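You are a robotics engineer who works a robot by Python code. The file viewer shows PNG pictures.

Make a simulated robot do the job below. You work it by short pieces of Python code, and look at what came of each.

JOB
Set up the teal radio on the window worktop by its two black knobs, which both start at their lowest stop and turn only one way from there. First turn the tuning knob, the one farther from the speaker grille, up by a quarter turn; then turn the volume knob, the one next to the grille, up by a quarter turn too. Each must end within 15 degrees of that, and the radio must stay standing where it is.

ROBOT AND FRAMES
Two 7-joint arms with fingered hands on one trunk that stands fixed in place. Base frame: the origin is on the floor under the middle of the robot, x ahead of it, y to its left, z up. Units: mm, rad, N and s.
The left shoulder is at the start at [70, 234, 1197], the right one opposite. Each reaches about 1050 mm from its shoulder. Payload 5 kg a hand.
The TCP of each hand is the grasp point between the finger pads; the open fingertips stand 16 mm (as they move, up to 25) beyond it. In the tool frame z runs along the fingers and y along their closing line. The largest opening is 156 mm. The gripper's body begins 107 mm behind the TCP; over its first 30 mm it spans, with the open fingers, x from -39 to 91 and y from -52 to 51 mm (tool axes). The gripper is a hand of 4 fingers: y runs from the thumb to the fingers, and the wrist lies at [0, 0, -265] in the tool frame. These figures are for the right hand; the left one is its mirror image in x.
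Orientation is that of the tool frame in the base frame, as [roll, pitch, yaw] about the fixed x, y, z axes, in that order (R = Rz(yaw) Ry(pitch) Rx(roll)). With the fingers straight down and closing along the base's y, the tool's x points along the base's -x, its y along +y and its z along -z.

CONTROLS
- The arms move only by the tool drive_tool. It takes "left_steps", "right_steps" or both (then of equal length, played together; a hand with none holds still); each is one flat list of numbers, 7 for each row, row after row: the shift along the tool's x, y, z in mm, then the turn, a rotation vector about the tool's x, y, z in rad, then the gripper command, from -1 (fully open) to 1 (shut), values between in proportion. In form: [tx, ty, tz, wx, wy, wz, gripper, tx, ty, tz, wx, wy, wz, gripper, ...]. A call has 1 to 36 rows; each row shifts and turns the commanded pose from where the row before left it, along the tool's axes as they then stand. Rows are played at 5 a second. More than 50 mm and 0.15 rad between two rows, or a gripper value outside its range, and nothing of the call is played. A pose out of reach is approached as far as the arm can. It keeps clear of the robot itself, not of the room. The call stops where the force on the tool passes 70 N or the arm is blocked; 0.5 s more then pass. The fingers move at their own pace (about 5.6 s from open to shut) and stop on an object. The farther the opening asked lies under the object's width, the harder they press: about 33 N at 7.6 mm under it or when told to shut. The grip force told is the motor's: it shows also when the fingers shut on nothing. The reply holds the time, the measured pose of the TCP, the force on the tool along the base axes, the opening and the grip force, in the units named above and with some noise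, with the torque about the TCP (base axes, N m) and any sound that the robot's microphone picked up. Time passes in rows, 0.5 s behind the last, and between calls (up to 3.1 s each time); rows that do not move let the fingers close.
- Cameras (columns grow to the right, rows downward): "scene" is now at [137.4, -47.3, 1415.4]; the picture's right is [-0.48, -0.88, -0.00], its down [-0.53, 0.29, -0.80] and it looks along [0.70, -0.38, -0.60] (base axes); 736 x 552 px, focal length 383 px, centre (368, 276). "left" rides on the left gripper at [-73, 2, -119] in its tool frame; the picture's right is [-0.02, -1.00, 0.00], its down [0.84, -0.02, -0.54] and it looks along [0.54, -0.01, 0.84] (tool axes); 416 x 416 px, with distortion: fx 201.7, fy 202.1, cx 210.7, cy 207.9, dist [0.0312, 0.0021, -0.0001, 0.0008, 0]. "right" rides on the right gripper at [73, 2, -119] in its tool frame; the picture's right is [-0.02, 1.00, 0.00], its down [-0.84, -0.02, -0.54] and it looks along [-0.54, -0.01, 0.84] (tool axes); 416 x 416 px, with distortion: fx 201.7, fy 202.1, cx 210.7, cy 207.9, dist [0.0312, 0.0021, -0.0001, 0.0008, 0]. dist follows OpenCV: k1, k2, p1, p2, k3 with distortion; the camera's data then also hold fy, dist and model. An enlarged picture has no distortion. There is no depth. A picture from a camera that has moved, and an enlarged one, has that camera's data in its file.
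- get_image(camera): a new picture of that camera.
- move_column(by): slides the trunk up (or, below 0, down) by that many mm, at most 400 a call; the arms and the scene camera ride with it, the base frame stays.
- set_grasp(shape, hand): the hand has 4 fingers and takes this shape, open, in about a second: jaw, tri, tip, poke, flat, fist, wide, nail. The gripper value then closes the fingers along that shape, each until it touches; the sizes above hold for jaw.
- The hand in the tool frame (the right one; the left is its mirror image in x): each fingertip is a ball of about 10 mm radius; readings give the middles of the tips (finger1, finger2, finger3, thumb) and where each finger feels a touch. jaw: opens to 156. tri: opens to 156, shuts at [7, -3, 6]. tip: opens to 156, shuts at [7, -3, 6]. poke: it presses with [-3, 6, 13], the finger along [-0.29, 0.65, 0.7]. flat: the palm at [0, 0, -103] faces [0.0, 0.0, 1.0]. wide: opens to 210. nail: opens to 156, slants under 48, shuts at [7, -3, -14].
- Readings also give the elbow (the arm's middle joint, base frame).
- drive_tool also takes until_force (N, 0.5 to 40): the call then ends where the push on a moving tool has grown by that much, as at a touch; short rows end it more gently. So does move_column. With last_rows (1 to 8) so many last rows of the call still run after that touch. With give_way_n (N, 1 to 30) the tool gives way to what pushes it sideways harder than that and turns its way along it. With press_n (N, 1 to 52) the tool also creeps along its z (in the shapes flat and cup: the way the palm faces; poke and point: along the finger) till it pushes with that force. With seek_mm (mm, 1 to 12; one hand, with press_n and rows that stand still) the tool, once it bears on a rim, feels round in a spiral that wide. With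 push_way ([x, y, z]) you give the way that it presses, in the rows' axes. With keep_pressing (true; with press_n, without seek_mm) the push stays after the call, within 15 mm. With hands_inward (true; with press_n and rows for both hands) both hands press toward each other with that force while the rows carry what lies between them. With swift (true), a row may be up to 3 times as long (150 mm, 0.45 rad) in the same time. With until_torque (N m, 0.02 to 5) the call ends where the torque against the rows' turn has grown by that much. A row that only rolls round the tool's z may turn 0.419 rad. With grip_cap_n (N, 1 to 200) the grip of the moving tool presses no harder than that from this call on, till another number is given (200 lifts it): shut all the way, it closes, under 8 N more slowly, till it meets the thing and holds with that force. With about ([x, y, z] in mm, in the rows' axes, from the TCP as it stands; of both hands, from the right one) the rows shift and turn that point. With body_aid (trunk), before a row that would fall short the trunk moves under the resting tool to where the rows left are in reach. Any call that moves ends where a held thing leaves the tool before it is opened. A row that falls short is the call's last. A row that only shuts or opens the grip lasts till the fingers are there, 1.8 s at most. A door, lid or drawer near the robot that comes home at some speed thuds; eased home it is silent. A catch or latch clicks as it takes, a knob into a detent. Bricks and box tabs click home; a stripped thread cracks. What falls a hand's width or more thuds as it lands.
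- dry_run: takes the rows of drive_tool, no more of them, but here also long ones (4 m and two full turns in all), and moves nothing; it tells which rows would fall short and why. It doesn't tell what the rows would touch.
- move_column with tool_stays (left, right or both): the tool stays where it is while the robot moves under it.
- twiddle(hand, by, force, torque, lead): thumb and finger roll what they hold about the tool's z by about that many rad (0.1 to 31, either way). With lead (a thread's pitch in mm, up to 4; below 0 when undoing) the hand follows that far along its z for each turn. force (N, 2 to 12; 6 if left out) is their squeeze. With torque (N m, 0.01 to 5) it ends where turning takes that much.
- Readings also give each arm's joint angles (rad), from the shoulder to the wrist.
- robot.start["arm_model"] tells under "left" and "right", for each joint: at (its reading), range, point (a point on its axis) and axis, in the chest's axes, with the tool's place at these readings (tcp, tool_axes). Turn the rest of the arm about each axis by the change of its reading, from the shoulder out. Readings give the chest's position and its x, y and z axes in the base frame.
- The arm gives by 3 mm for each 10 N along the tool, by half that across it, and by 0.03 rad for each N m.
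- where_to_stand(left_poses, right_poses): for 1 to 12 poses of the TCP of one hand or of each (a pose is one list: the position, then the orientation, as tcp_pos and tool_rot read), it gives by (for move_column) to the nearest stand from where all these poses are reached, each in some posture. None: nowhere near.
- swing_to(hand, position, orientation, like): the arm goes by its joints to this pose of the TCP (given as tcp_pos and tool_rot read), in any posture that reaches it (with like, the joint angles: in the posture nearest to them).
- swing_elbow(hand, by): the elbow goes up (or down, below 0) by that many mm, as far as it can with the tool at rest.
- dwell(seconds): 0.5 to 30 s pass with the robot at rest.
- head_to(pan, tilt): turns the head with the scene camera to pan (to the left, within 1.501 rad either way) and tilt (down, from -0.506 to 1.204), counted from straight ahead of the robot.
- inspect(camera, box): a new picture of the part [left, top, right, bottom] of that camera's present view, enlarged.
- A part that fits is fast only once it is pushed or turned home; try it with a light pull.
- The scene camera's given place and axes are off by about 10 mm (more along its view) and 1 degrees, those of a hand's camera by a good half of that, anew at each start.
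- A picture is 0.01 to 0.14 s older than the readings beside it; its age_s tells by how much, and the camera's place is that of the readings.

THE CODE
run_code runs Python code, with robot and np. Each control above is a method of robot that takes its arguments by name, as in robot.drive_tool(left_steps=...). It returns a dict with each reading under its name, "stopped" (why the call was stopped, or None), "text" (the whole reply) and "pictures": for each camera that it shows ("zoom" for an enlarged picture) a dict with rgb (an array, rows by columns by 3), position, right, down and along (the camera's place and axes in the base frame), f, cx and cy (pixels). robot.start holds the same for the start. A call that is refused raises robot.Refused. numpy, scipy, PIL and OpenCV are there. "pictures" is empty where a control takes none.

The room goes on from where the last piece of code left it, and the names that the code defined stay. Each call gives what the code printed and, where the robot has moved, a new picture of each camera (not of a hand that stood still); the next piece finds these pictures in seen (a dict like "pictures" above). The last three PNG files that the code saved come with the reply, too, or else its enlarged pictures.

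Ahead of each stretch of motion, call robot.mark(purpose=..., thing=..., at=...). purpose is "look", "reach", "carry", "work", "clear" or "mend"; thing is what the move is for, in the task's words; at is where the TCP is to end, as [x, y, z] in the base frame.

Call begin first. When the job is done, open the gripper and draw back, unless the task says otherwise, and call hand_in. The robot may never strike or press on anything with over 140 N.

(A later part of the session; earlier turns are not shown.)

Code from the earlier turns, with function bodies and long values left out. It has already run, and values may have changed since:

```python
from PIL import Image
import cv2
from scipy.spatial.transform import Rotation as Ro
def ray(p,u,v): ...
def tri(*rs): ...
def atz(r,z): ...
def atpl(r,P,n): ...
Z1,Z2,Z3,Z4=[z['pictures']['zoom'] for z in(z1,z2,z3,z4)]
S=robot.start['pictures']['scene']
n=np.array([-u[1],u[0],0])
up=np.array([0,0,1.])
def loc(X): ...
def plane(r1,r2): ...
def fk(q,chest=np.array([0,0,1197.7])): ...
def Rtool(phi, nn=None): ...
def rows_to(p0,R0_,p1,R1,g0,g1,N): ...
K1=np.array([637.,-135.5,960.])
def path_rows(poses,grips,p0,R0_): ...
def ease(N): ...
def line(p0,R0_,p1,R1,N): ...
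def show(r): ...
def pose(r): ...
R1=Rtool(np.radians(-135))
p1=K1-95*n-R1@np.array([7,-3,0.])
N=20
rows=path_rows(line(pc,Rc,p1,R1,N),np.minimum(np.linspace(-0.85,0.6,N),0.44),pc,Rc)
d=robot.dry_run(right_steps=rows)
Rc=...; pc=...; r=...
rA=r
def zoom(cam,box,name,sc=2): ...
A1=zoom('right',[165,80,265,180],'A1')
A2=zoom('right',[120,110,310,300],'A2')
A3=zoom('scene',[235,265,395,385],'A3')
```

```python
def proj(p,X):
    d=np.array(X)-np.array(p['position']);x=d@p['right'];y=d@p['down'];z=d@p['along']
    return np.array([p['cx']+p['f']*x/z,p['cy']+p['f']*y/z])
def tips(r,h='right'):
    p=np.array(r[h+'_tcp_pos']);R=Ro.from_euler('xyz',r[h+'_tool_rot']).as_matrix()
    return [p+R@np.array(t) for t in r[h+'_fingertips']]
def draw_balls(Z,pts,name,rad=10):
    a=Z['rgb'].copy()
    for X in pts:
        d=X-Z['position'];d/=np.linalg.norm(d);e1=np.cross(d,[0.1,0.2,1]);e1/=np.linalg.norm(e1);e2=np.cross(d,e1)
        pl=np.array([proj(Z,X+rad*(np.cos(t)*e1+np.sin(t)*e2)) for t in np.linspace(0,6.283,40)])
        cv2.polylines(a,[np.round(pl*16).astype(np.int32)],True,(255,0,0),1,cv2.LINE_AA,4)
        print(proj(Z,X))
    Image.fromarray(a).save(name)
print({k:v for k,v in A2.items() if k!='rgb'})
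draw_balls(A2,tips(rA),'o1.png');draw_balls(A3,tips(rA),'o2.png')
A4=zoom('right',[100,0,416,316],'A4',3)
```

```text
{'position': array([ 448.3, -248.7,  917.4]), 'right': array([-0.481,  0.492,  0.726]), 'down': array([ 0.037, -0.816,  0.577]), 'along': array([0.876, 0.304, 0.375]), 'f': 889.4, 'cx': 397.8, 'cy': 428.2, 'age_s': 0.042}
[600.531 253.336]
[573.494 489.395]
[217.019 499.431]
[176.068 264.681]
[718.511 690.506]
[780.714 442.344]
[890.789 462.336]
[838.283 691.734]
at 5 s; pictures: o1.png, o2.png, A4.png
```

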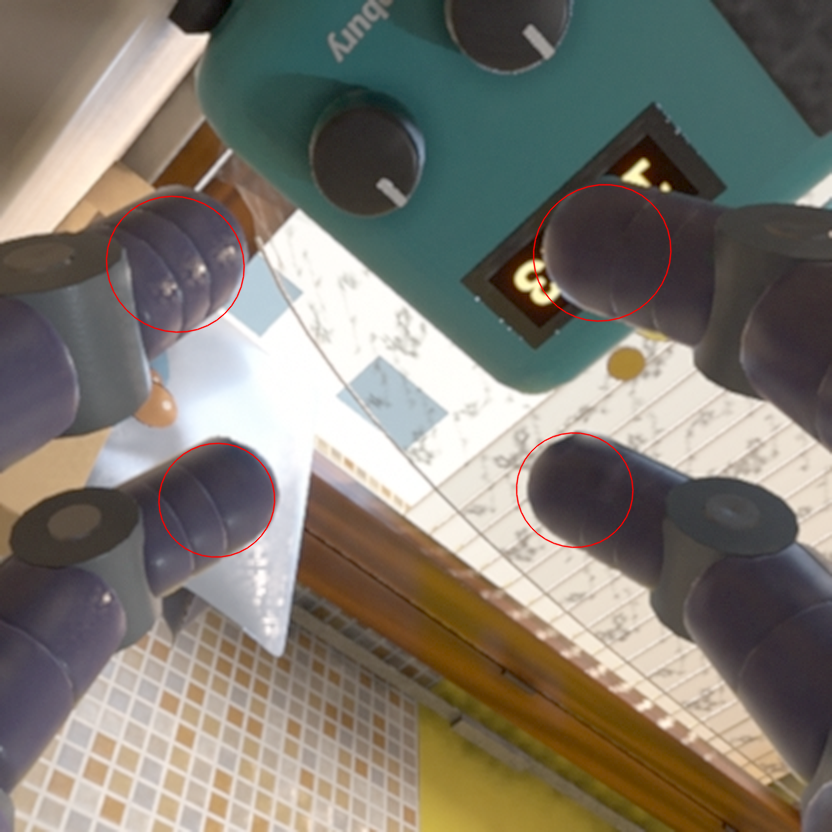

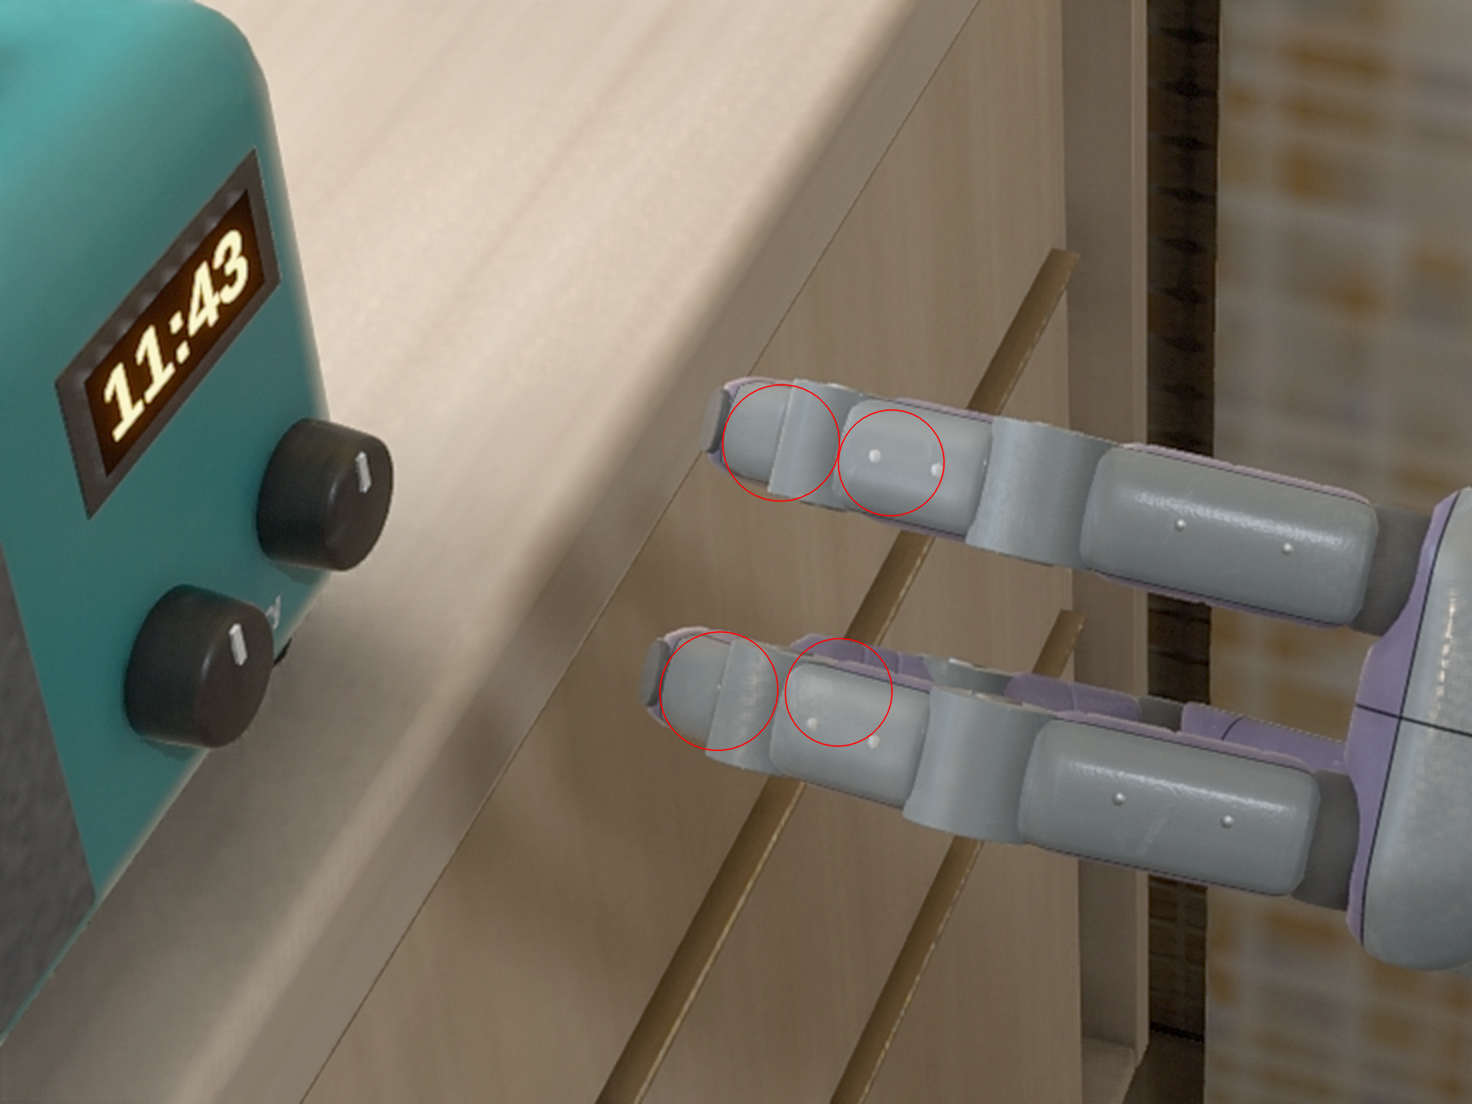

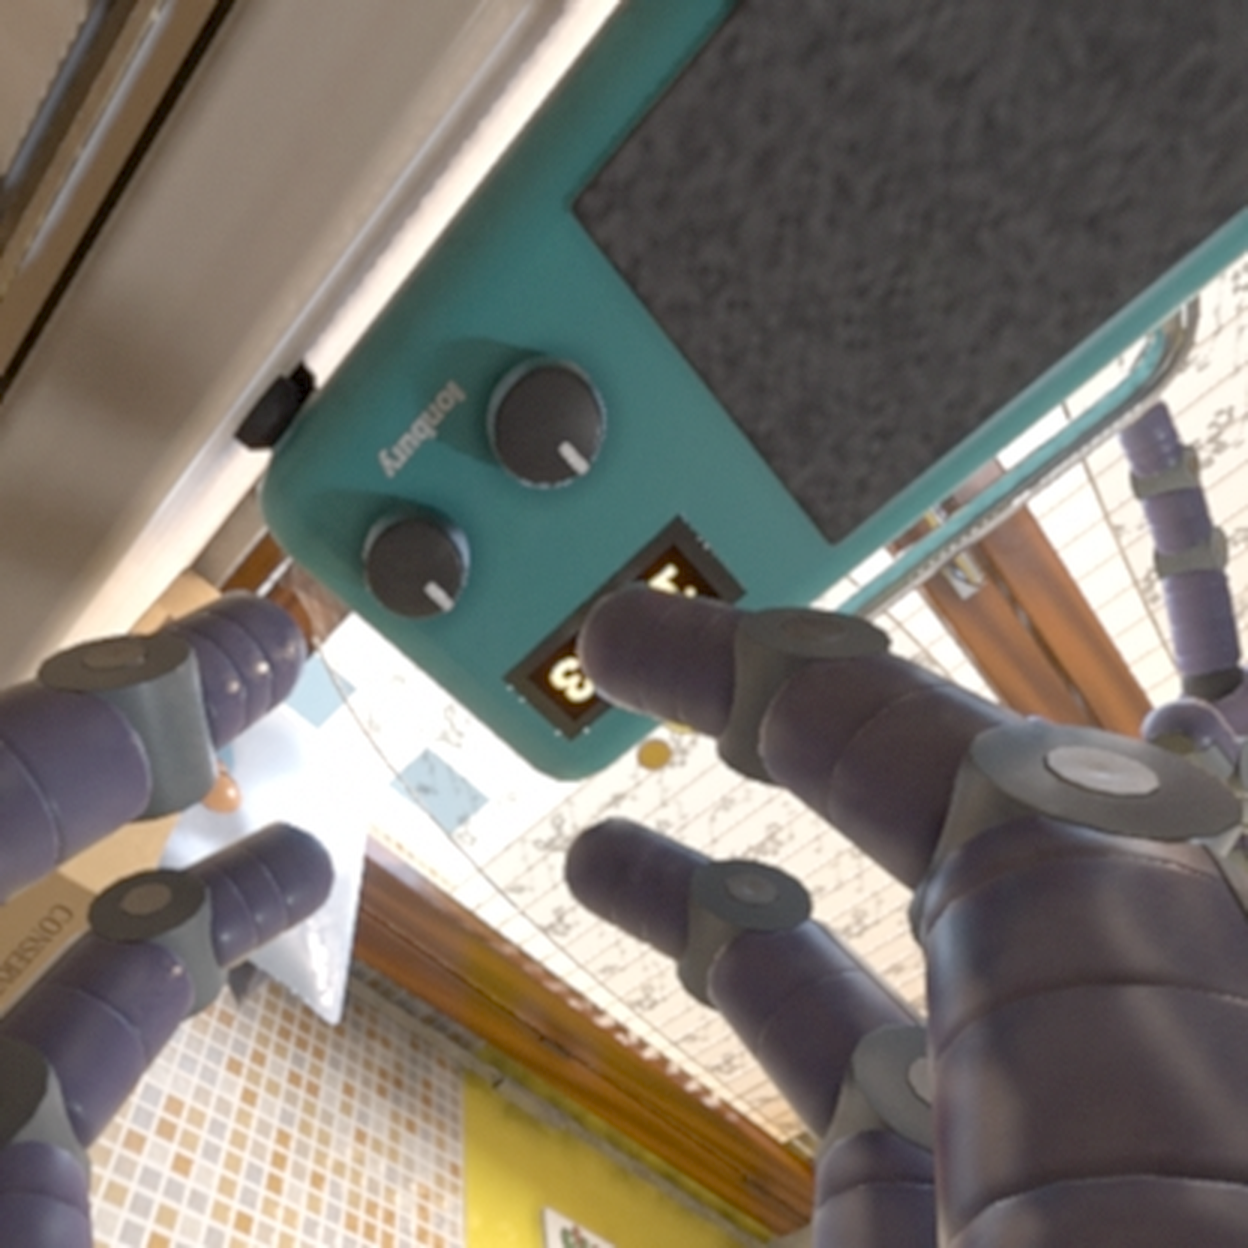

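```python
from scipy.optimize import least_squares
def corr(p,c):
    B=np.column_stack([p['right'],p['down'],p['along']])
    U_,_,Vt=np.linalg.svd(B);B=U_@Vt
    q=dict(p);q['position']=np.array(p['position'])+B@c[:3]
    B2=B@Ro.from_rotvec(c[3:]).as_matrix()
    q['right'],q['down'],q['along']=B2.T
    return q
names=['x','y','z','yaw','sp','mh','dep','dl','dr','db','dt','gr','gl','gb','gt','gd','pn','pz','pa','pb']
x0=dict(x=637,y=-135.5,z=960,yaw=np.arctan2(n[1],n[0]),sp=45.5,mh=7,dep=15,dl=-50,dr=8,db=30,dt=55,gr=-75,gl=-200,gb=-35,gt=65,gd=15,pn=56,pz=100,pa=-185,pb=-13)
def model(m):
    nn=np.array([np.cos(m['yaw']),np.sin(m['yaw']),0]);uu=np.array([nn[1],-nn[0],0]);O=np.array([m['x'],m['y'],m['z']])
    W=lambda a,b,c:O+a*uu+b*nn+c*up
    return dict(ct=W(0,0,0),cv=W(-m['sp'],0,0),mt=W(0,-.5,m['mh']),mv=W(-m['sp'],-.5,m['mh']),
      dUR=W(m['dr'],m['dep'],m['dt']),dLR=W(m['dr'],m['dep'],m['db']),dUL=W(m['dl'],m['dep'],m['dt']),dLL=W(m['dl'],m['dep'],m['db']),
      gUR=W(m['gr'],m['gd'],m['gt']),gLR=W(m['gr'],m['gd'],m['gb']),gUL=W(m['gl'],m['gd'],m['gt']),gLL=W(m['gl'],m['gd'],m['gb']),
      pa=W(m['pa'],m['pn'],m['pz']),pb=W(m['pb'],m['pn'],m['pz'])),O,uu,nn
tA=tips(rA);t0=tips(robot.start)
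obs=[('r',A1,'mt',(369,610),2),('r',A1,'mv',(647,326),2),('r',A1,'ct',(320,553),2.5),('r',A1,'cv',(594,259),2.5),
('r',A2,'dLR',(461,282),2),('r',A2,'dUR',(537,349),2),('r',A2,'dLL',(655,101),2),('r',A2,'dUL',(726,188),2),
('r',A4,'gLR',(571,208),2),('r',A4,'gUR',(835,546),2),('r',Z4,'mt',(218,280.5),1.5),
('s',A3,'mt',(363,470),2),('s',A3,'mv',(238,645),2),('s',A3,'dUR',(256,146),3),('s',A3,'dLR',(280,281),3),('s',A3,'dUL',(56,384),3),('s',A3,'dLL',(89,520),3),
('s',Z1,'gUR',(165,266),2),('s',A3,'gLR',(96,900),4),('s',Z2,'gUL',(294,362),1.5),('s',Z2,'gLL',(352,487),3),
('s',Z2,'pa',(239,280),2),('s',Z2,'pb',(443,76),2),('l',Z3,'pa',(84,317.5),1.5),('l',Z3,'pb',(328.5,120.5),1.5),
('r',A2,tA[0],(609,243),4),('r',A2,tA[1],(583,488),4),('r',A2,tA[2],(223,493),4),('r',A2,tA[3],(183,252),4),
('s',A3,tA[0],(703,684),6),('s',A3,tA[1],(763,434),6),
('s',S,t0[0],(440,259),1.5),('s',S,t0[1],(419,243),1.5),('s',S,t0[2],(515,215),1.5),('s',S,t0[3],(538,227),1.5)]
def solve(obs):
    def res(v):
        m=dict(zip(names,v));P,*_=model(m);k=len(names)
        C=dict(s=v[k:k+6],r=v[k+6:k+12],l=v[k+12:k+18]);out=[]
        for c,Z,X,uv,sg in obs:
            X=P[X] if isinstance(X,str) else X
            out+=list((proj(corr(Z,C[c]),X)-uv)/sg)
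        out+=list(C['s']/[6,6,10,.012,.012,.012])+list(C['r']/[3,3,5,.007,.007,.007])+list(C['l']/[3,3,5,.007,.007,.007])
        out.append((m['gd']-m['dep'])/1.0)
        return np.array(out)
    s=least_squares(res,np.r_[[x0[k] for k in names],np.zeros(18)],x_scale='jac')
    sd=np.sqrt(np.diag(np.linalg.inv(s.jac.T@s.jac)));k=len(names)
    print({a:(round(b,3),round(c,3)) for a,b,c in zip(names,s.x.tolist(),sd.tolist())});print(s.x[k:].reshape(3,6));print(np.round(s.fun,1))
    return dict(zip(names,s.x)),dict(s=s.x[k:k+6],r=s.x[k+6:k+12],l=s.x[k+12:])
M,C=solve(obs)
P,O,u,n=model(M)
def loc(X): return np.array([(X-O)@u,(X-O)@n,X[2]-O[2]])
a1=corr(A1,C['r']);a2=corr(A2,C['r']);a3=corr(A3,C['s']);a4=corr(A4,C['r'])
print('rim',[np.linalg.norm(loc(atpl(ray(a1,*uv),O,n))).round(1) for uv in [(216,550),(320,657),(320,449),(424,553)]])
print('foot',[loc(atpl(ray(a4,238,436),O+d*n,n)) for d in (20,25,30)])
print('seam',[loc(atpl(ray(a3,*uv),*plane(ray(a4,0,400),ray(a4,272,0)))) for uv in [(302,1100),(978,0)]])
print('edge',[loc(atpl(ray(a3,*uv),*plane(ray(corr(Z3,C['l']),0,770/2),ray(corr(Z3,C['l']),416,107/2)))) for uv in [(302,1100),(978,0),(200,1100),(905,0)]])
pA,RA=pose(rA)
for nm,uv,xx in [('dip f3',(146,898),-10),('dip f2',(750,885),-10),('dip th',(112,657),34),('dip f1',(815,631),34),('pip f1',(1102,768),35)]:
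    print(nm,RA.T@(atpl(ray(a4,*uv),pA+RA[:,0]*xx,RA[:,0])-pA))
```

```text
{'x': (637.423, 0.789), 'y': (-138.045, 0.581), 'z': (955.083, 0.529), 'yaw': (0.783, 0.006), 'sp': (46.842, 0.337), 'mh': (9.545, 0.272), 'dep': (15.79, 0.424), 'dl': (-56.742, 0.418), 'dr': (9.291, 0.414), 'db': (44.233, 0.426), 'dt': (75.142, 0.49), 'gr': (-80.177, 0.481), 'gl': (-210.427, 1.037), 'gb': (-26.497, 0.467), 'gt': (81.56, 0.638), 'gd': (15.329, 0.553), 'pn': (57.762, 2.491), 'pz': (102.013, 2.673), 'pa': (-188.607, 1.893), 'pb': (-11.511, 3.185)}
[[-0.841 -0.289 -1.813 -0.002  0.005 -0.008]
 [-1.731  0.897  1.585 -0.003  0.003 -0.003]
 [-1.19   0.319 -0.757 -0.002 -0.    -0.005]]
[ 1.  -0.7  0.5 -0.9 -1.5  1.1 -0.6  1.   0.1 -0.5 -0.7  0.3 -0.2  0.4
  0.8 -0.3  0.1 -0.1 -0.4  1.   0.5 -0.4  0.3  0.4 -0.3 -0.4 -0.1  0.7
  0.6 -0.  -0.4 -0.5  0.2 -0.2 -0.4  0.7 -0.4 -0.1 -0.1  0.1  0.6  0.1
  0.  -0.2  0.1  0.3  0.3  0.6 -0.3 -0.4  0.8  0.1 -0.3 -1.3 -0.3 -0.3
 -0.2  0.3  0.  -0.9  0.7 -0.4 -0.4  0.3  1.  -0.1 -0.  -0.5 -0.2  0.2
 -0.1 -0.  -0.2 -0.2  0.4 -0.7 -0.6  0.3  0.3 -0.4  0.5 -0.5 -0.4  0.1
 -0.2 -0.2 -0.  -0.8 -0.5]
rim [np.float64(12.6), np.float64(13.2), np.float64(13.0), np.float64(13.6)]
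foot [array([ 10.774,  20.   , -52.846]), array([ 12.143,  25.   , -53.171]), array([ 13.512,  30.   , -53.496])]
seam [array([-68.111,  -8.653, -88.599]), array([ 338.604,    4.752, -112.37 ])]
edge [array([-77.078, -15.853, -74.521]), array([280.804, -17.751, -68.556]), array([-94.127,  -8.065, -56.106]), array([250.907,  -9.78 , -50.077])]
dip f3 [-10.    -48.027 -16.604]
dip f2 [-10.     47.87  -15.608]
dip th [ 34.    -39.898 -25.199]
dip f1 [ 34.     46.127 -20.784]
pip f1 [ 35.     56.913 -56.851]
at 5 s; pictures: none, as the robot has not moved
```

```python
z4c=corr(Z4,C['r']);z3c=corr(Z3,C['l']);z2c=corr(Z2,C['s'])
def line2d(pl):
    o,nn=pl # plane cut at u=0 -> a*depth+b*h=c
    return np.array([nn@n,nn[2]]),nn@(o-O),nn@u
Ls=[line2d(plane(ray(z4c,0,541/2),ray(z4c,783/2,0))),line2d(plane(ray(a3,302,1100),ray(a3,978,0))),line2d(plane(ray(a4,0,404),ray(a4,274,0)))]
A_=np.array([l[0] for l in Ls]);b_=np.array([l[1] for l in Ls]);s_=np.linalg.lstsq(A_,b_,rcond=None)[0];print('seam',s_,A_@s_-b_,[l[2] for l in Ls])
l=line2d(plane(ray(z3c,0,770/2),ray(z3c,416,107/2)));print('silh at h=-53',(l[1]+53*l[0][1])/l[0][0],l[2])
print('foot',[loc(atpl(ray(a1,*uv),O+25*n,n)) for uv in [(0,197),(45,151)]], loc(atpl(ray(a1,87,122),O+85*n,n)))
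print('base rim',[np.linalg.norm(loc(atpl(ray(a1,*uv),O+15.8*n,n))[[0,2]]).round(1) for uv in [(325,420),(380,437),(415,475)]])
def finger(yt):
    k=(yt-31.6)
    J=np.array([[yt,6],[49+.82*k,-13-.15*k],[62+.45*k,-52-.25*k],[44,-110]])
    rad=[10,10,11.5,12]
    pts=[];rs=[]
    for i in range(3):
        for t in np.linspace(0,1,9):
            pts.append(J[i]*(1-t)+J[i+1]*t);rs.append(rad[i]*(1-t)+rad[i+1]*t)
    return np.array(pts),np.array(rs)
def handpts(side,yt,yi):
    Q=[];Rr=[]
    for x,y in((side*22,yt),(-side*22,yi)):
        f,rs=finger(y)
        for s in(1,-1):
            Q.append(np.column_stack([np.full(len(f),x),s*f[:,0],f[:,1]]));Rr.append(rs)
    Q.append(np.array([[78,2,-119.]]));Rr.append([22])
    return np.vstack(Q),np.concatenate(Rr)
def grip_pose(Kc,side,phi,a,b,d):
    R=Rtool(np.radians(phi))@Ro.from_rotvec([np.radians(b),0,0]).as_matrix()@Ro.from_rotvec([0,-side*np.radians(a),0]).as_matrix()
    return Kc+d*n-R@np.array([side*22,0,6.]),R
EDGE=-11;TOP=-53
def clear(p,R,side,yt,yi,other):
    Q,rs=handpts(side,yt,yi);W=p+Q@R.T-O
    U,D,H=W@u,W@n,W[:,2]
    dd=EDGE-D;dh=H-TOP
    top=(np.where((dd>0)&(dh>0),np.hypot(dd,dh),np.maximum(dd,dh))-rs).min()
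    dr=np.hypot(U-other,H)-14
    kn=(np.where((dr>0)&(D<0),np.hypot(dr,D),np.maximum(dr,-D))-rs).min()
    face=(15.5-D-rs).min()
    return top,kn,face
def evalg(which,side,ph0,a,b,d,turn=90):
    Kc=P['ct'] if which=='t' else P['cv'];other=-M['sp'] if which=='t' else 0
    out=[]
    for i,ph in enumerate(np.linspace(ph0,ph0+turn,10)):
        y=27 if i in(0,9) else 23.5
        out.append(clear(*grip_pose(Kc,side,ph,a,b,d),side,y,y,other))
    return np.min(out,0)
for side in(1,-1):
    res=[]
    for ph0 in range(-150,-119,5):
        for a in (5,15,25,30,35,40,45,50):
            for b in (0,):
                e=evalg('t',side,ph0,a,b,3);res.append((round(min(e[:2]),1),ph0,a,b,e.round(1)))
    res.sort(key=lambda x:-x[0])
    print(side);[print(x) for x in res[:8]]
print([ (b,evalg('t',1,-145,5,b,3,45).round(1)) for b in(-4,0,4)])
```

```text
seam [ -7.497 -92.313] [ 1.117  0.85  -0.357] [np.float64(-0.006394399657366109), np.float64(0.0028394925939207775), np.float64(0.04672039501155913)]
silh at h=-53 -7.931721798337501 -0.011246647102694676
foot [array([  0.446,  25.   , -54.87 ]), array([ -7.568,  25.   , -53.909])] [ -3.803  85.    -55.728]
base rim [np.float64(12.8), np.float64(13.3), np.float64(13.9)]
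1
(np.float64(-0.8), -145, 25, 0, array([-0.8,  0.5,  2.5]))
(np.float64(-1.0), -140, 30, 0, array([-1. ,  2.5,  2.5]))
(np.float64(-1.0), -130, 30, 0, array([-1. ,  2.5,  2.5]))
(np.float64(-1.1), -145, 30, 0, array([-1.1, -0.3,  2.5]))
(np.float64(-1.1), -135, 30, 0, array([-1.1,  5.5,  2.5]))
(np.float64(-1.1), -125, 30, 0, array([-1.1, -0.3,  2.5]))
(np.float64(-1.9), -140, 25, 0, array([-1.9,  3.3,  2.5]))
(np.float64(-2.0), -150, 25, 0, array([-0.2, -2. ,  2.5]))
-1
(np.float64(-0.2), -120, 25, 0, array([-0.2,  2.9,  2.5]))
(np.float64(-0.8), -125, 25, 0, array([-0.8,  5.2,  2.5]))
(np.float64(-1.0), -140, 30, 0, array([-1. ,  7.4,  2.5]))
(np.float64(-1.0), -130, 30, 0, array([-1. ,  7.4,  2.5]))
(np.float64(-1.0), -120, 30, 0, array([-1. ,  3. ,  2.5]))
(np.float64(-1.1), -145, 30, 0, array([-1.1,  5.2,  2.5]))
(np.float64(-1.1), -135, 30, 0, array([-1.1,  9. ,  2.5]))
(np.float64(-1.1), -125, 30, 0, array([-1.1,  5.2,  2.5]))
[(-4, array([-2.9,  3.9,  0.6])), (0, array([-0.8,  3.2,  2.5])), (4, array([2. , 2.6, 0.6]))]
at 5 s; pictures: none, as the robot has not moved
```

```python
EDGE=-10.5;TOP=-54.5
for side in(1,-1):
  for b,d in((3,2.5),(5,2),(6,1.5)):
    res=[]
    for ph0 in range(-150,-114,3):
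        for a in (10,15,20,22,25,28,30,35):
            e=evalg('t',side,ph0,a,b,d);res.append((round(float(min(e[:2])),1),ph0,a,e.round(1)))
    res.sort(key=lambda x:-x[0])
    print(side,b,d);[print('  ',x) for x in res[:4]]
```

```text
1 3 2.5
   (3.0, -138, 30, array([3. , 3.1, 1.6]))
   (3.0, -135, 30, array([3. , 5. , 1.6]))
   (3.0, -129, 30, array([3. , 3.1, 1.6]))
   (2.9, -138, 28, array([2.9, 3.5, 1.6]))
1 5 2
   (4.3, -135, 30, array([4.3, 4.8, 1.1]))
   (4.3, -132, 30, array([4.3, 5.6, 1.1]))
   (4.0, -135, 28, array([4. , 5.1, 1.1]))
   (4.0, -129, 30, array([4.3, 4. , 1.1]))
1 6 1.5
   (5.2, -132, 30, array([5.2, 6.1, 1.2]))
   (4.9, -135, 28, array([4.9, 5.1, 1.2]))
   (4.7, -135, 30, array([5.2, 4.7, 1.2]))
   (4.6, -132, 28, array([4.6, 6.3, 1.2]))
-1 3 2.5
   (3.3, -123, 28, array([3.3, 4.3, 1.6]))
   (3.2, -126, 28, array([3.2, 5.6, 1.6]))
   (3.1, -129, 28, array([3.1, 6.7, 1.6]))
   (3.1, -120, 28, array([3.1, 3.1, 1.6]))
-1 5 2
   (4.6, -126, 28, array([4.6, 5.7, 1.1]))
   (4.5, -129, 28, array([4.5, 6.2, 1.1]))
   (4.4, -144, 30, array([4.4, 5.6, 1.1]))
   (4.4, -132, 30, array([4.4, 7.6, 1.1]))
-1 6 1.5
   (5.5, -126, 28, array([5.5, 5.7, 1.2]))
   (5.4, -129, 28, array([5.4, 6.2, 1.2]))
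   (5.3, -132, 30, array([5.3, 7.6, 1.2]))
   (5.2, -144, 30, array([5.2, 5.7, 1.2]))
at 5 s; pictures: none, as the robot has not moved
```

```python
PH0,AA,BB,DD=-134,30,5,2
pg,Rg=grip_pose(P['ct'],1,PH0,AA,BB,DD)
p2=pg-22*n
g_open=1-2*36/156
ps=line(pc,Rc,p2,Rg,9)
rows=path_rows(ps,[g_open]*9,pc,Rc)
turn=[grip_pose(P['ct'],1,PH0+90*s,AA,BB,DD) for s in np.linspace(0,1,13)]
d=robot.dry_run(right_steps=path_rows(ps+turn,[g_open]*22,pc,Rc));print(d['text'])
print([np.round(clear(p,R,1,32,32,-46.8),0) for p,R in ps])
if 'every row is in reach' in d['text']:
    robot.mark(purpose='reach',thing='tuning knob',at=[float(x) for x in pg])
    r=robot.drive_tool(right_steps=rows);show(r)
    pc,Rc=p2,Rg;rB=r
    print(pc,Ro.from_matrix(Rc).as_euler('xyz'),[loc(t) for t in tips(r)])
    B1=zoom('right',[130,70,290,230],'B1');B2=zoom('scene',[230,275,350,365],'B2')
```

```text
every row is in reach
right fingertips at the last pose, as now bent (base frame): [[656.0, -150.0, 977.0], [660.0, -185.0, 951.0], [625.0, -158.0, 908.0], [621.0, -122.0, 933.0]]
[array([70., 75., 90.]), array([64., 69., 84.]), array([57., 59., 74.]), array([48., 49., 63.]), array([39., 38., 51.]), array([32., 28., 40.]), array([27., 21., 31.]), array([23., 17., 25.]), array([21., 16., 23.])]
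time: 8.9
right_tcp_pos: [619.9, -172.1, 968.7]
right_tool_rot: [1.185, 0.688, 1.658]
right_wrist_force: [-0.6, 0.1, -0.9]
right_ft_torque: [-0.02, 0.04, 0.0]
right_finger_gap: 36.0
right_grip_force: 0.1
right_shape: tip
right_fingertips: [[21.3, 28.5, 5.6], [-22.1, 27.0, 5.9], [-22.0, -26.7, 6.0], [22.1, -27.5, 5.4]]
right_joint angles: [-0.412, -0.086, -0.003, 1.998, -0.979, 0.463, 0.232]
right_elbow: [-38.4, -203.1, 862.8]
right joints allow a turn about the tool's z of: [4.712, -0.349]
chest position: [0.1, 0.2, 1198.2]
[ 619.255 -171.019  967.249] [1.183 0.685 1.655] [array([-18.292, -18.544,  22.118]), array([  8.609, -39.901,  48.69 ]), array([ 45.794, -44.496,  10.221]), array([ 19.948, -23.255, -18.529])]
at 9 s; pictures: scene, right, B1.png, B2.png
```

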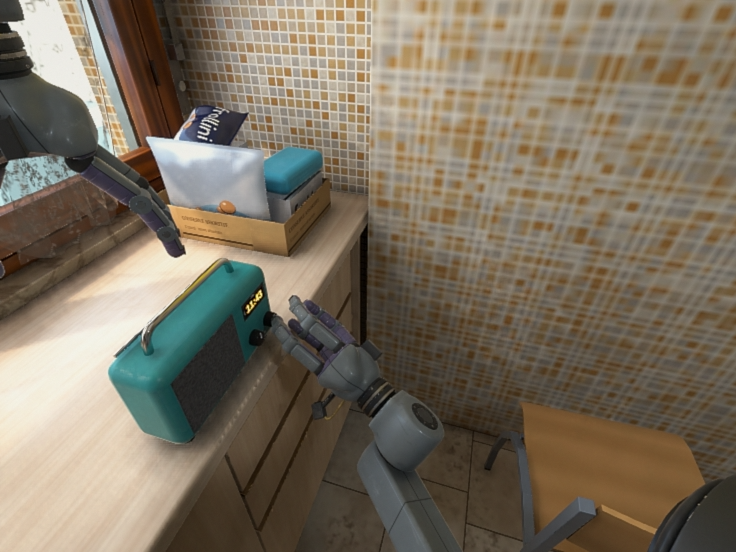

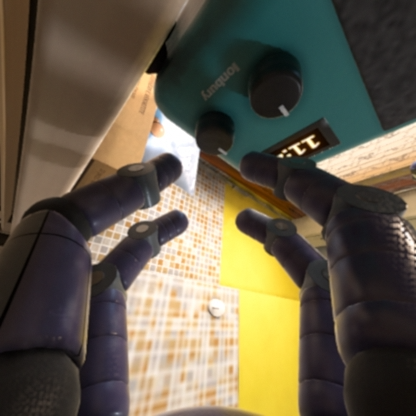

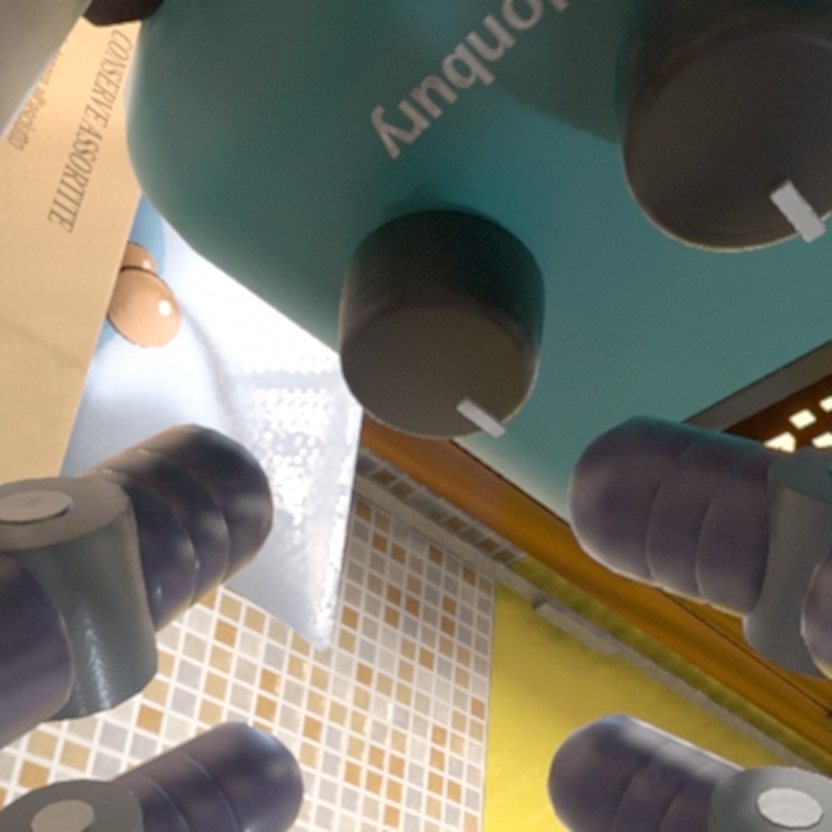

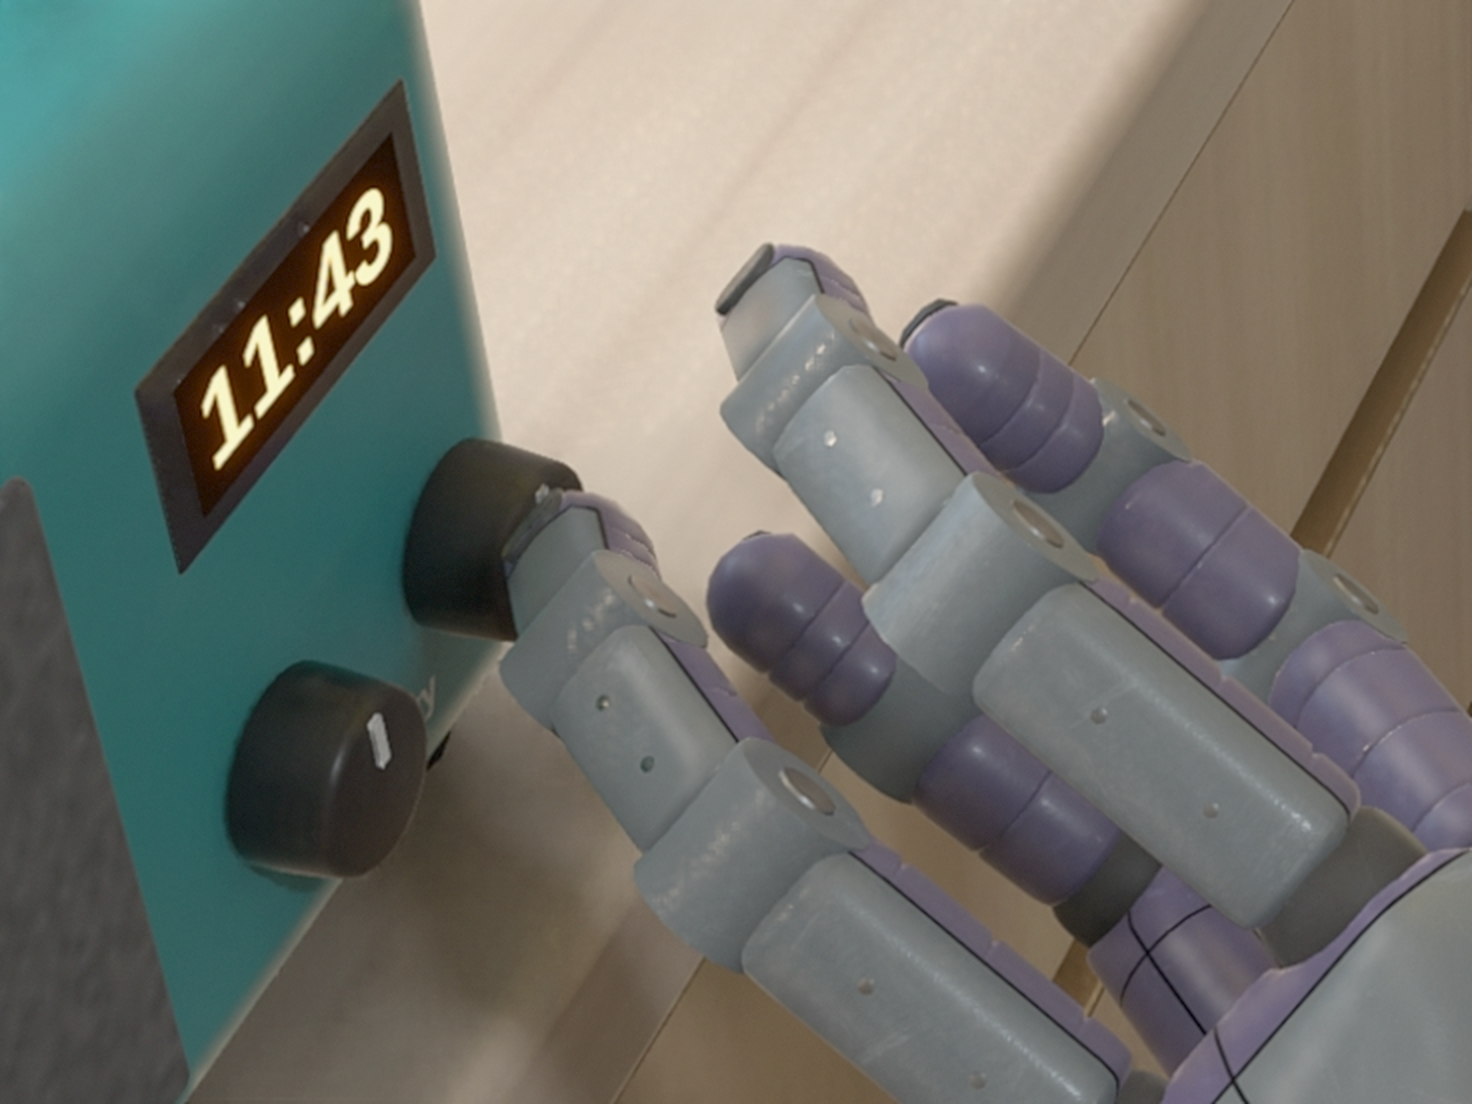

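```python
tB=tips(rB)
obs2=obs+[('r',B1,'mt',(481,418),2.5),('r',B1,'mv',(798,210),3),('r',B1,tB[0],(645,494),5),('r',B1,tB[3],(197,501),5),('r',B1,tB[1],(615,782),5),('r',B1,tB[2],(238,788),5),
 ('s',B2,tB[3],(772,600),6),('s',B2,tB[2],(968,370),6)]
M2,C2=solve(obs2)
P2,O2,u2,n2=model(M2);print(O2-O)
def overlay(Z,c,name,Kcs,ts=[],angs=None):
    Zc=corr(Z,c);a=Z['rgb'].copy()
    for K in Kcs:
        for dep,rad in((0,13),(15.8,14)):
            pl=np.array([proj(Zc,K+dep*n+rad*(np.cos(t)*u+np.sin(t)*up)) for t in np.linspace(0,6.283,40)])
            cv2.polylines(a,[np.round(pl*16).astype(np.int32)],True,(0,255,0),1,cv2.LINE_AA,4)
    Zc['rgb']=a;draw_balls(Zc,ts,name)
overlay(B1,C2['r'],'o1.png',[P2['ct'],P2['cv']],tB);overlay(B2,C2['s'],'o2.png',[P2['ct'],P2['cv']],tB)
g=robot.get_image(camera='right');print(g.keys(),g['text'])
```

```text
{'x': (637.076, 0.532), 'y': (-139.095, 0.32), 'z': (955.423, 0.401), 'yaw': (0.781, 0.006), 'sp': (46.843, 0.283), 'mh': (9.488, 0.261), 'dep': (15.968, 0.407), 'dl': (-56.686, 0.375), 'dr': (9.21, 0.406), 'db': (44.085, 0.407), 'dt': (74.864, 0.454), 'gr': (-79.93, 0.404), 'gl': (-209.944, 0.939), 'gb': (-26.46, 0.456), 'gt': (80.961, 0.596), 'gd': (15.546, 0.535), 'pn': (57.945, 2.478), 'pz': (101.342, 2.65), 'pa': (-188.312, 1.851), 'pb': (-11.341, 3.174)}
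[[-1.915  0.916 -0.284 -0.     0.007 -0.008]
 [ 0.266 -0.217  1.236 -0.011 -0.004 -0.009]
 [-0.458  0.135 -0.385 -0.001  0.001 -0.004]]
[ 0.  -0.2  0.3 -0.3 -2.2  1.5 -0.8  1.4 -0.1 -0.8 -1.   0.   0.   0.6
  1.  -0.1  0.2 -0.2 -0.5  1.1  1.5 -1.1  0.7  0.7 -0.1 -0.1 -0.   0.7
  0.6  0.1 -0.3 -0.6  0.1 -0.3 -0.2  0.7 -0.6 -0.1 -0.1 -0.   0.4  0.1
 -0.1 -0.2  0.2  0.3  0.3  0.5 -0.3 -0.4 -0.7  0.3 -1.7 -1.3 -1.5 -0.9
 -1.5  0.1 -0.5 -0.5  0.2 -0.1 -0.3  0.2  1.1 -0.2  0.  -0.5 -0.2  0.2
  1.4 -1.3  1.1 -0.3  1.8  1.4  1.4  0.3 -0.5 -0.7  2.2 -1.3  0.  -0.7
 -0.9 -1.1 -0.3  0.2 -0.  -0.   0.6 -0.7  0.1 -0.1  0.2 -1.6 -0.6 -1.3
 -0.2  0.  -0.1 -0.2  0.1 -0.6 -0.4]
[-0.346 -1.05   0.34 ]
[654.12  501.151]
[612.698 778.556]
[249.146 781.448]
[203.811 502.317]
[583.326 558.844]
[795.2   314.671]
[962.859 363.666]
[772.238 595.903]
dict_keys(['stopped', 'text', 'taken', 'pictures']) taken
at 9 s; pictures: o1.png, o2.png
```

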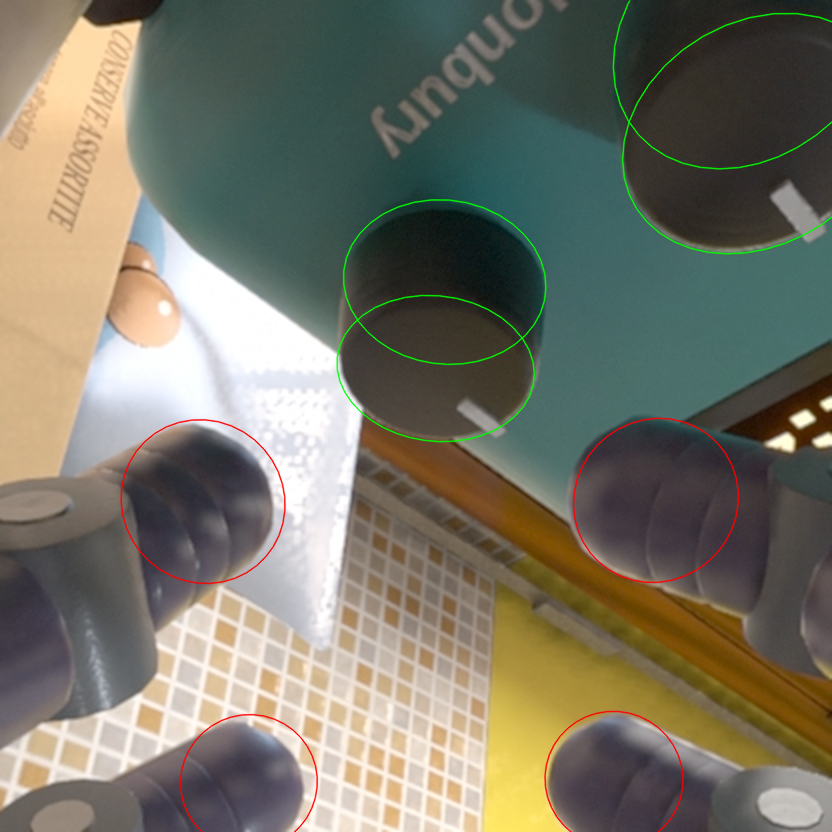

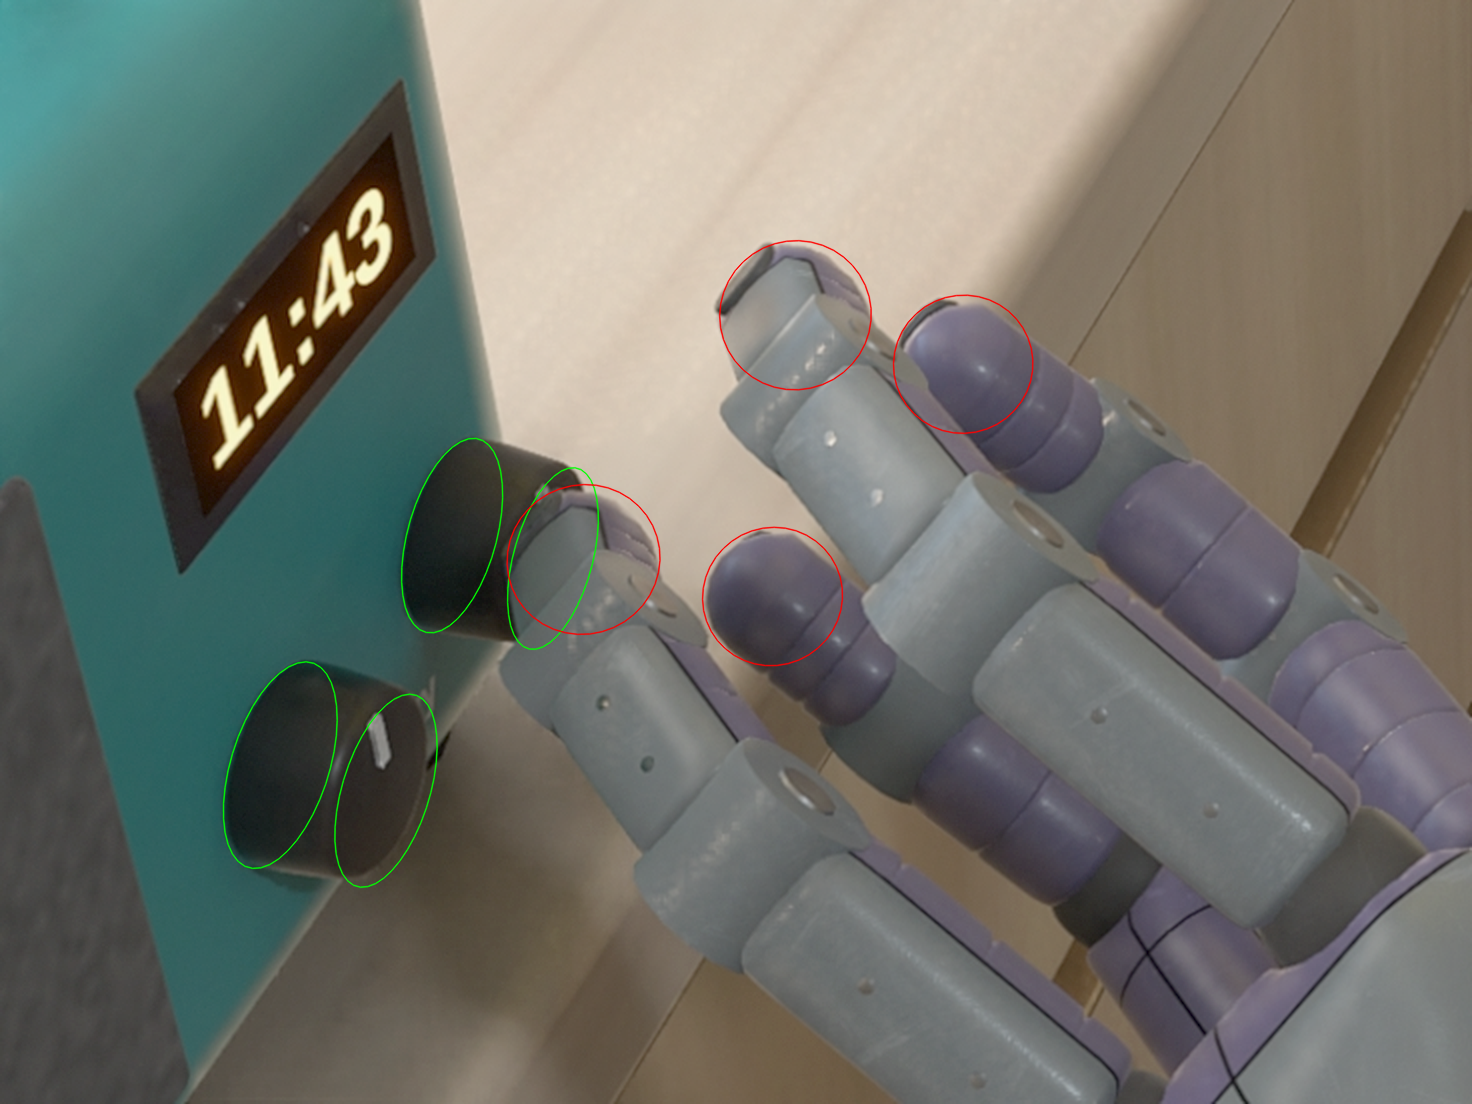

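```python
M,C,P,O,u,n=M2,C2,P2,O2,u2,n2
BB,DD=4,2.8
pg,Rg=grip_pose(P['ct'],1,PH0,AA,BB,DD)
pm,Rm=pose(r); pc=0.75*pm+0.25*pc
robot.mark(purpose='reach',thing='tuning knob',at=[float(x) for x in pg])
r=robot.drive_tool(right_steps=path_rows(line(pc,Rc,pg,Rg,6),[g_open]*6,pc,Rc),until_force=3.5);show(r)
print(pg,[loc(t) for t in tips(r)])
pc,Rc=pg,Rg
t=tips(r);mid=loc((t[0]+t[3])/2);print('mid',mid)
if r['stopped'] is None and np.hypot(mid[0],mid[2])<1.8:
    r=robot.drive_tool(right_steps=[0,0,0,0,0,0,1.0],grip_cap_n=10);show(r)
    print([loc(t) for t in tips(r)])
C1_=zoom('right',[130,70,290,230],'C1');C2_=zoom('scene',[230,275,350,365],'C2')
```

```text
time: 10.5
right_tcp_pos: [633.7, -154.6, 965.7]
right_tool_rot: [1.171, 0.675, 1.66]
right_wrist_force: [-0.6, 0.0, 0.0]
right_ft_torque: [0.0, 0.04, -0.01]
right_finger_gap: 36.0
right_grip_force: 0.1
right_shape: tip
right_fingertips: [[21.3, 28.5, 5.6], [-22.1, 27.0, 5.9], [-22.0, -26.7, 6.0], [22.1, -27.5, 5.4]]
right_joint angles: [-0.367, -0.11, -0.026, 1.953, -0.976, 0.463, 0.209]
right_elbow: [-23.6, -193.6, 861.1]
right joints allow a turn about the tool's z of: [4.712, -0.175]
chest position: [0.1, 0.5, 1198.2]
[ 635.17  -156.142  967.387] [array([-21.638,   4.063,  19.164]), array([  5.608, -17.399,  45.297]), array([ 42.725, -20.893,   6.647]), array([ 16.528,   0.503, -21.668])]
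mid [-2.555  2.283 -1.252]
at 11 s; pictures: scene, right, C1.png, C2.png
```

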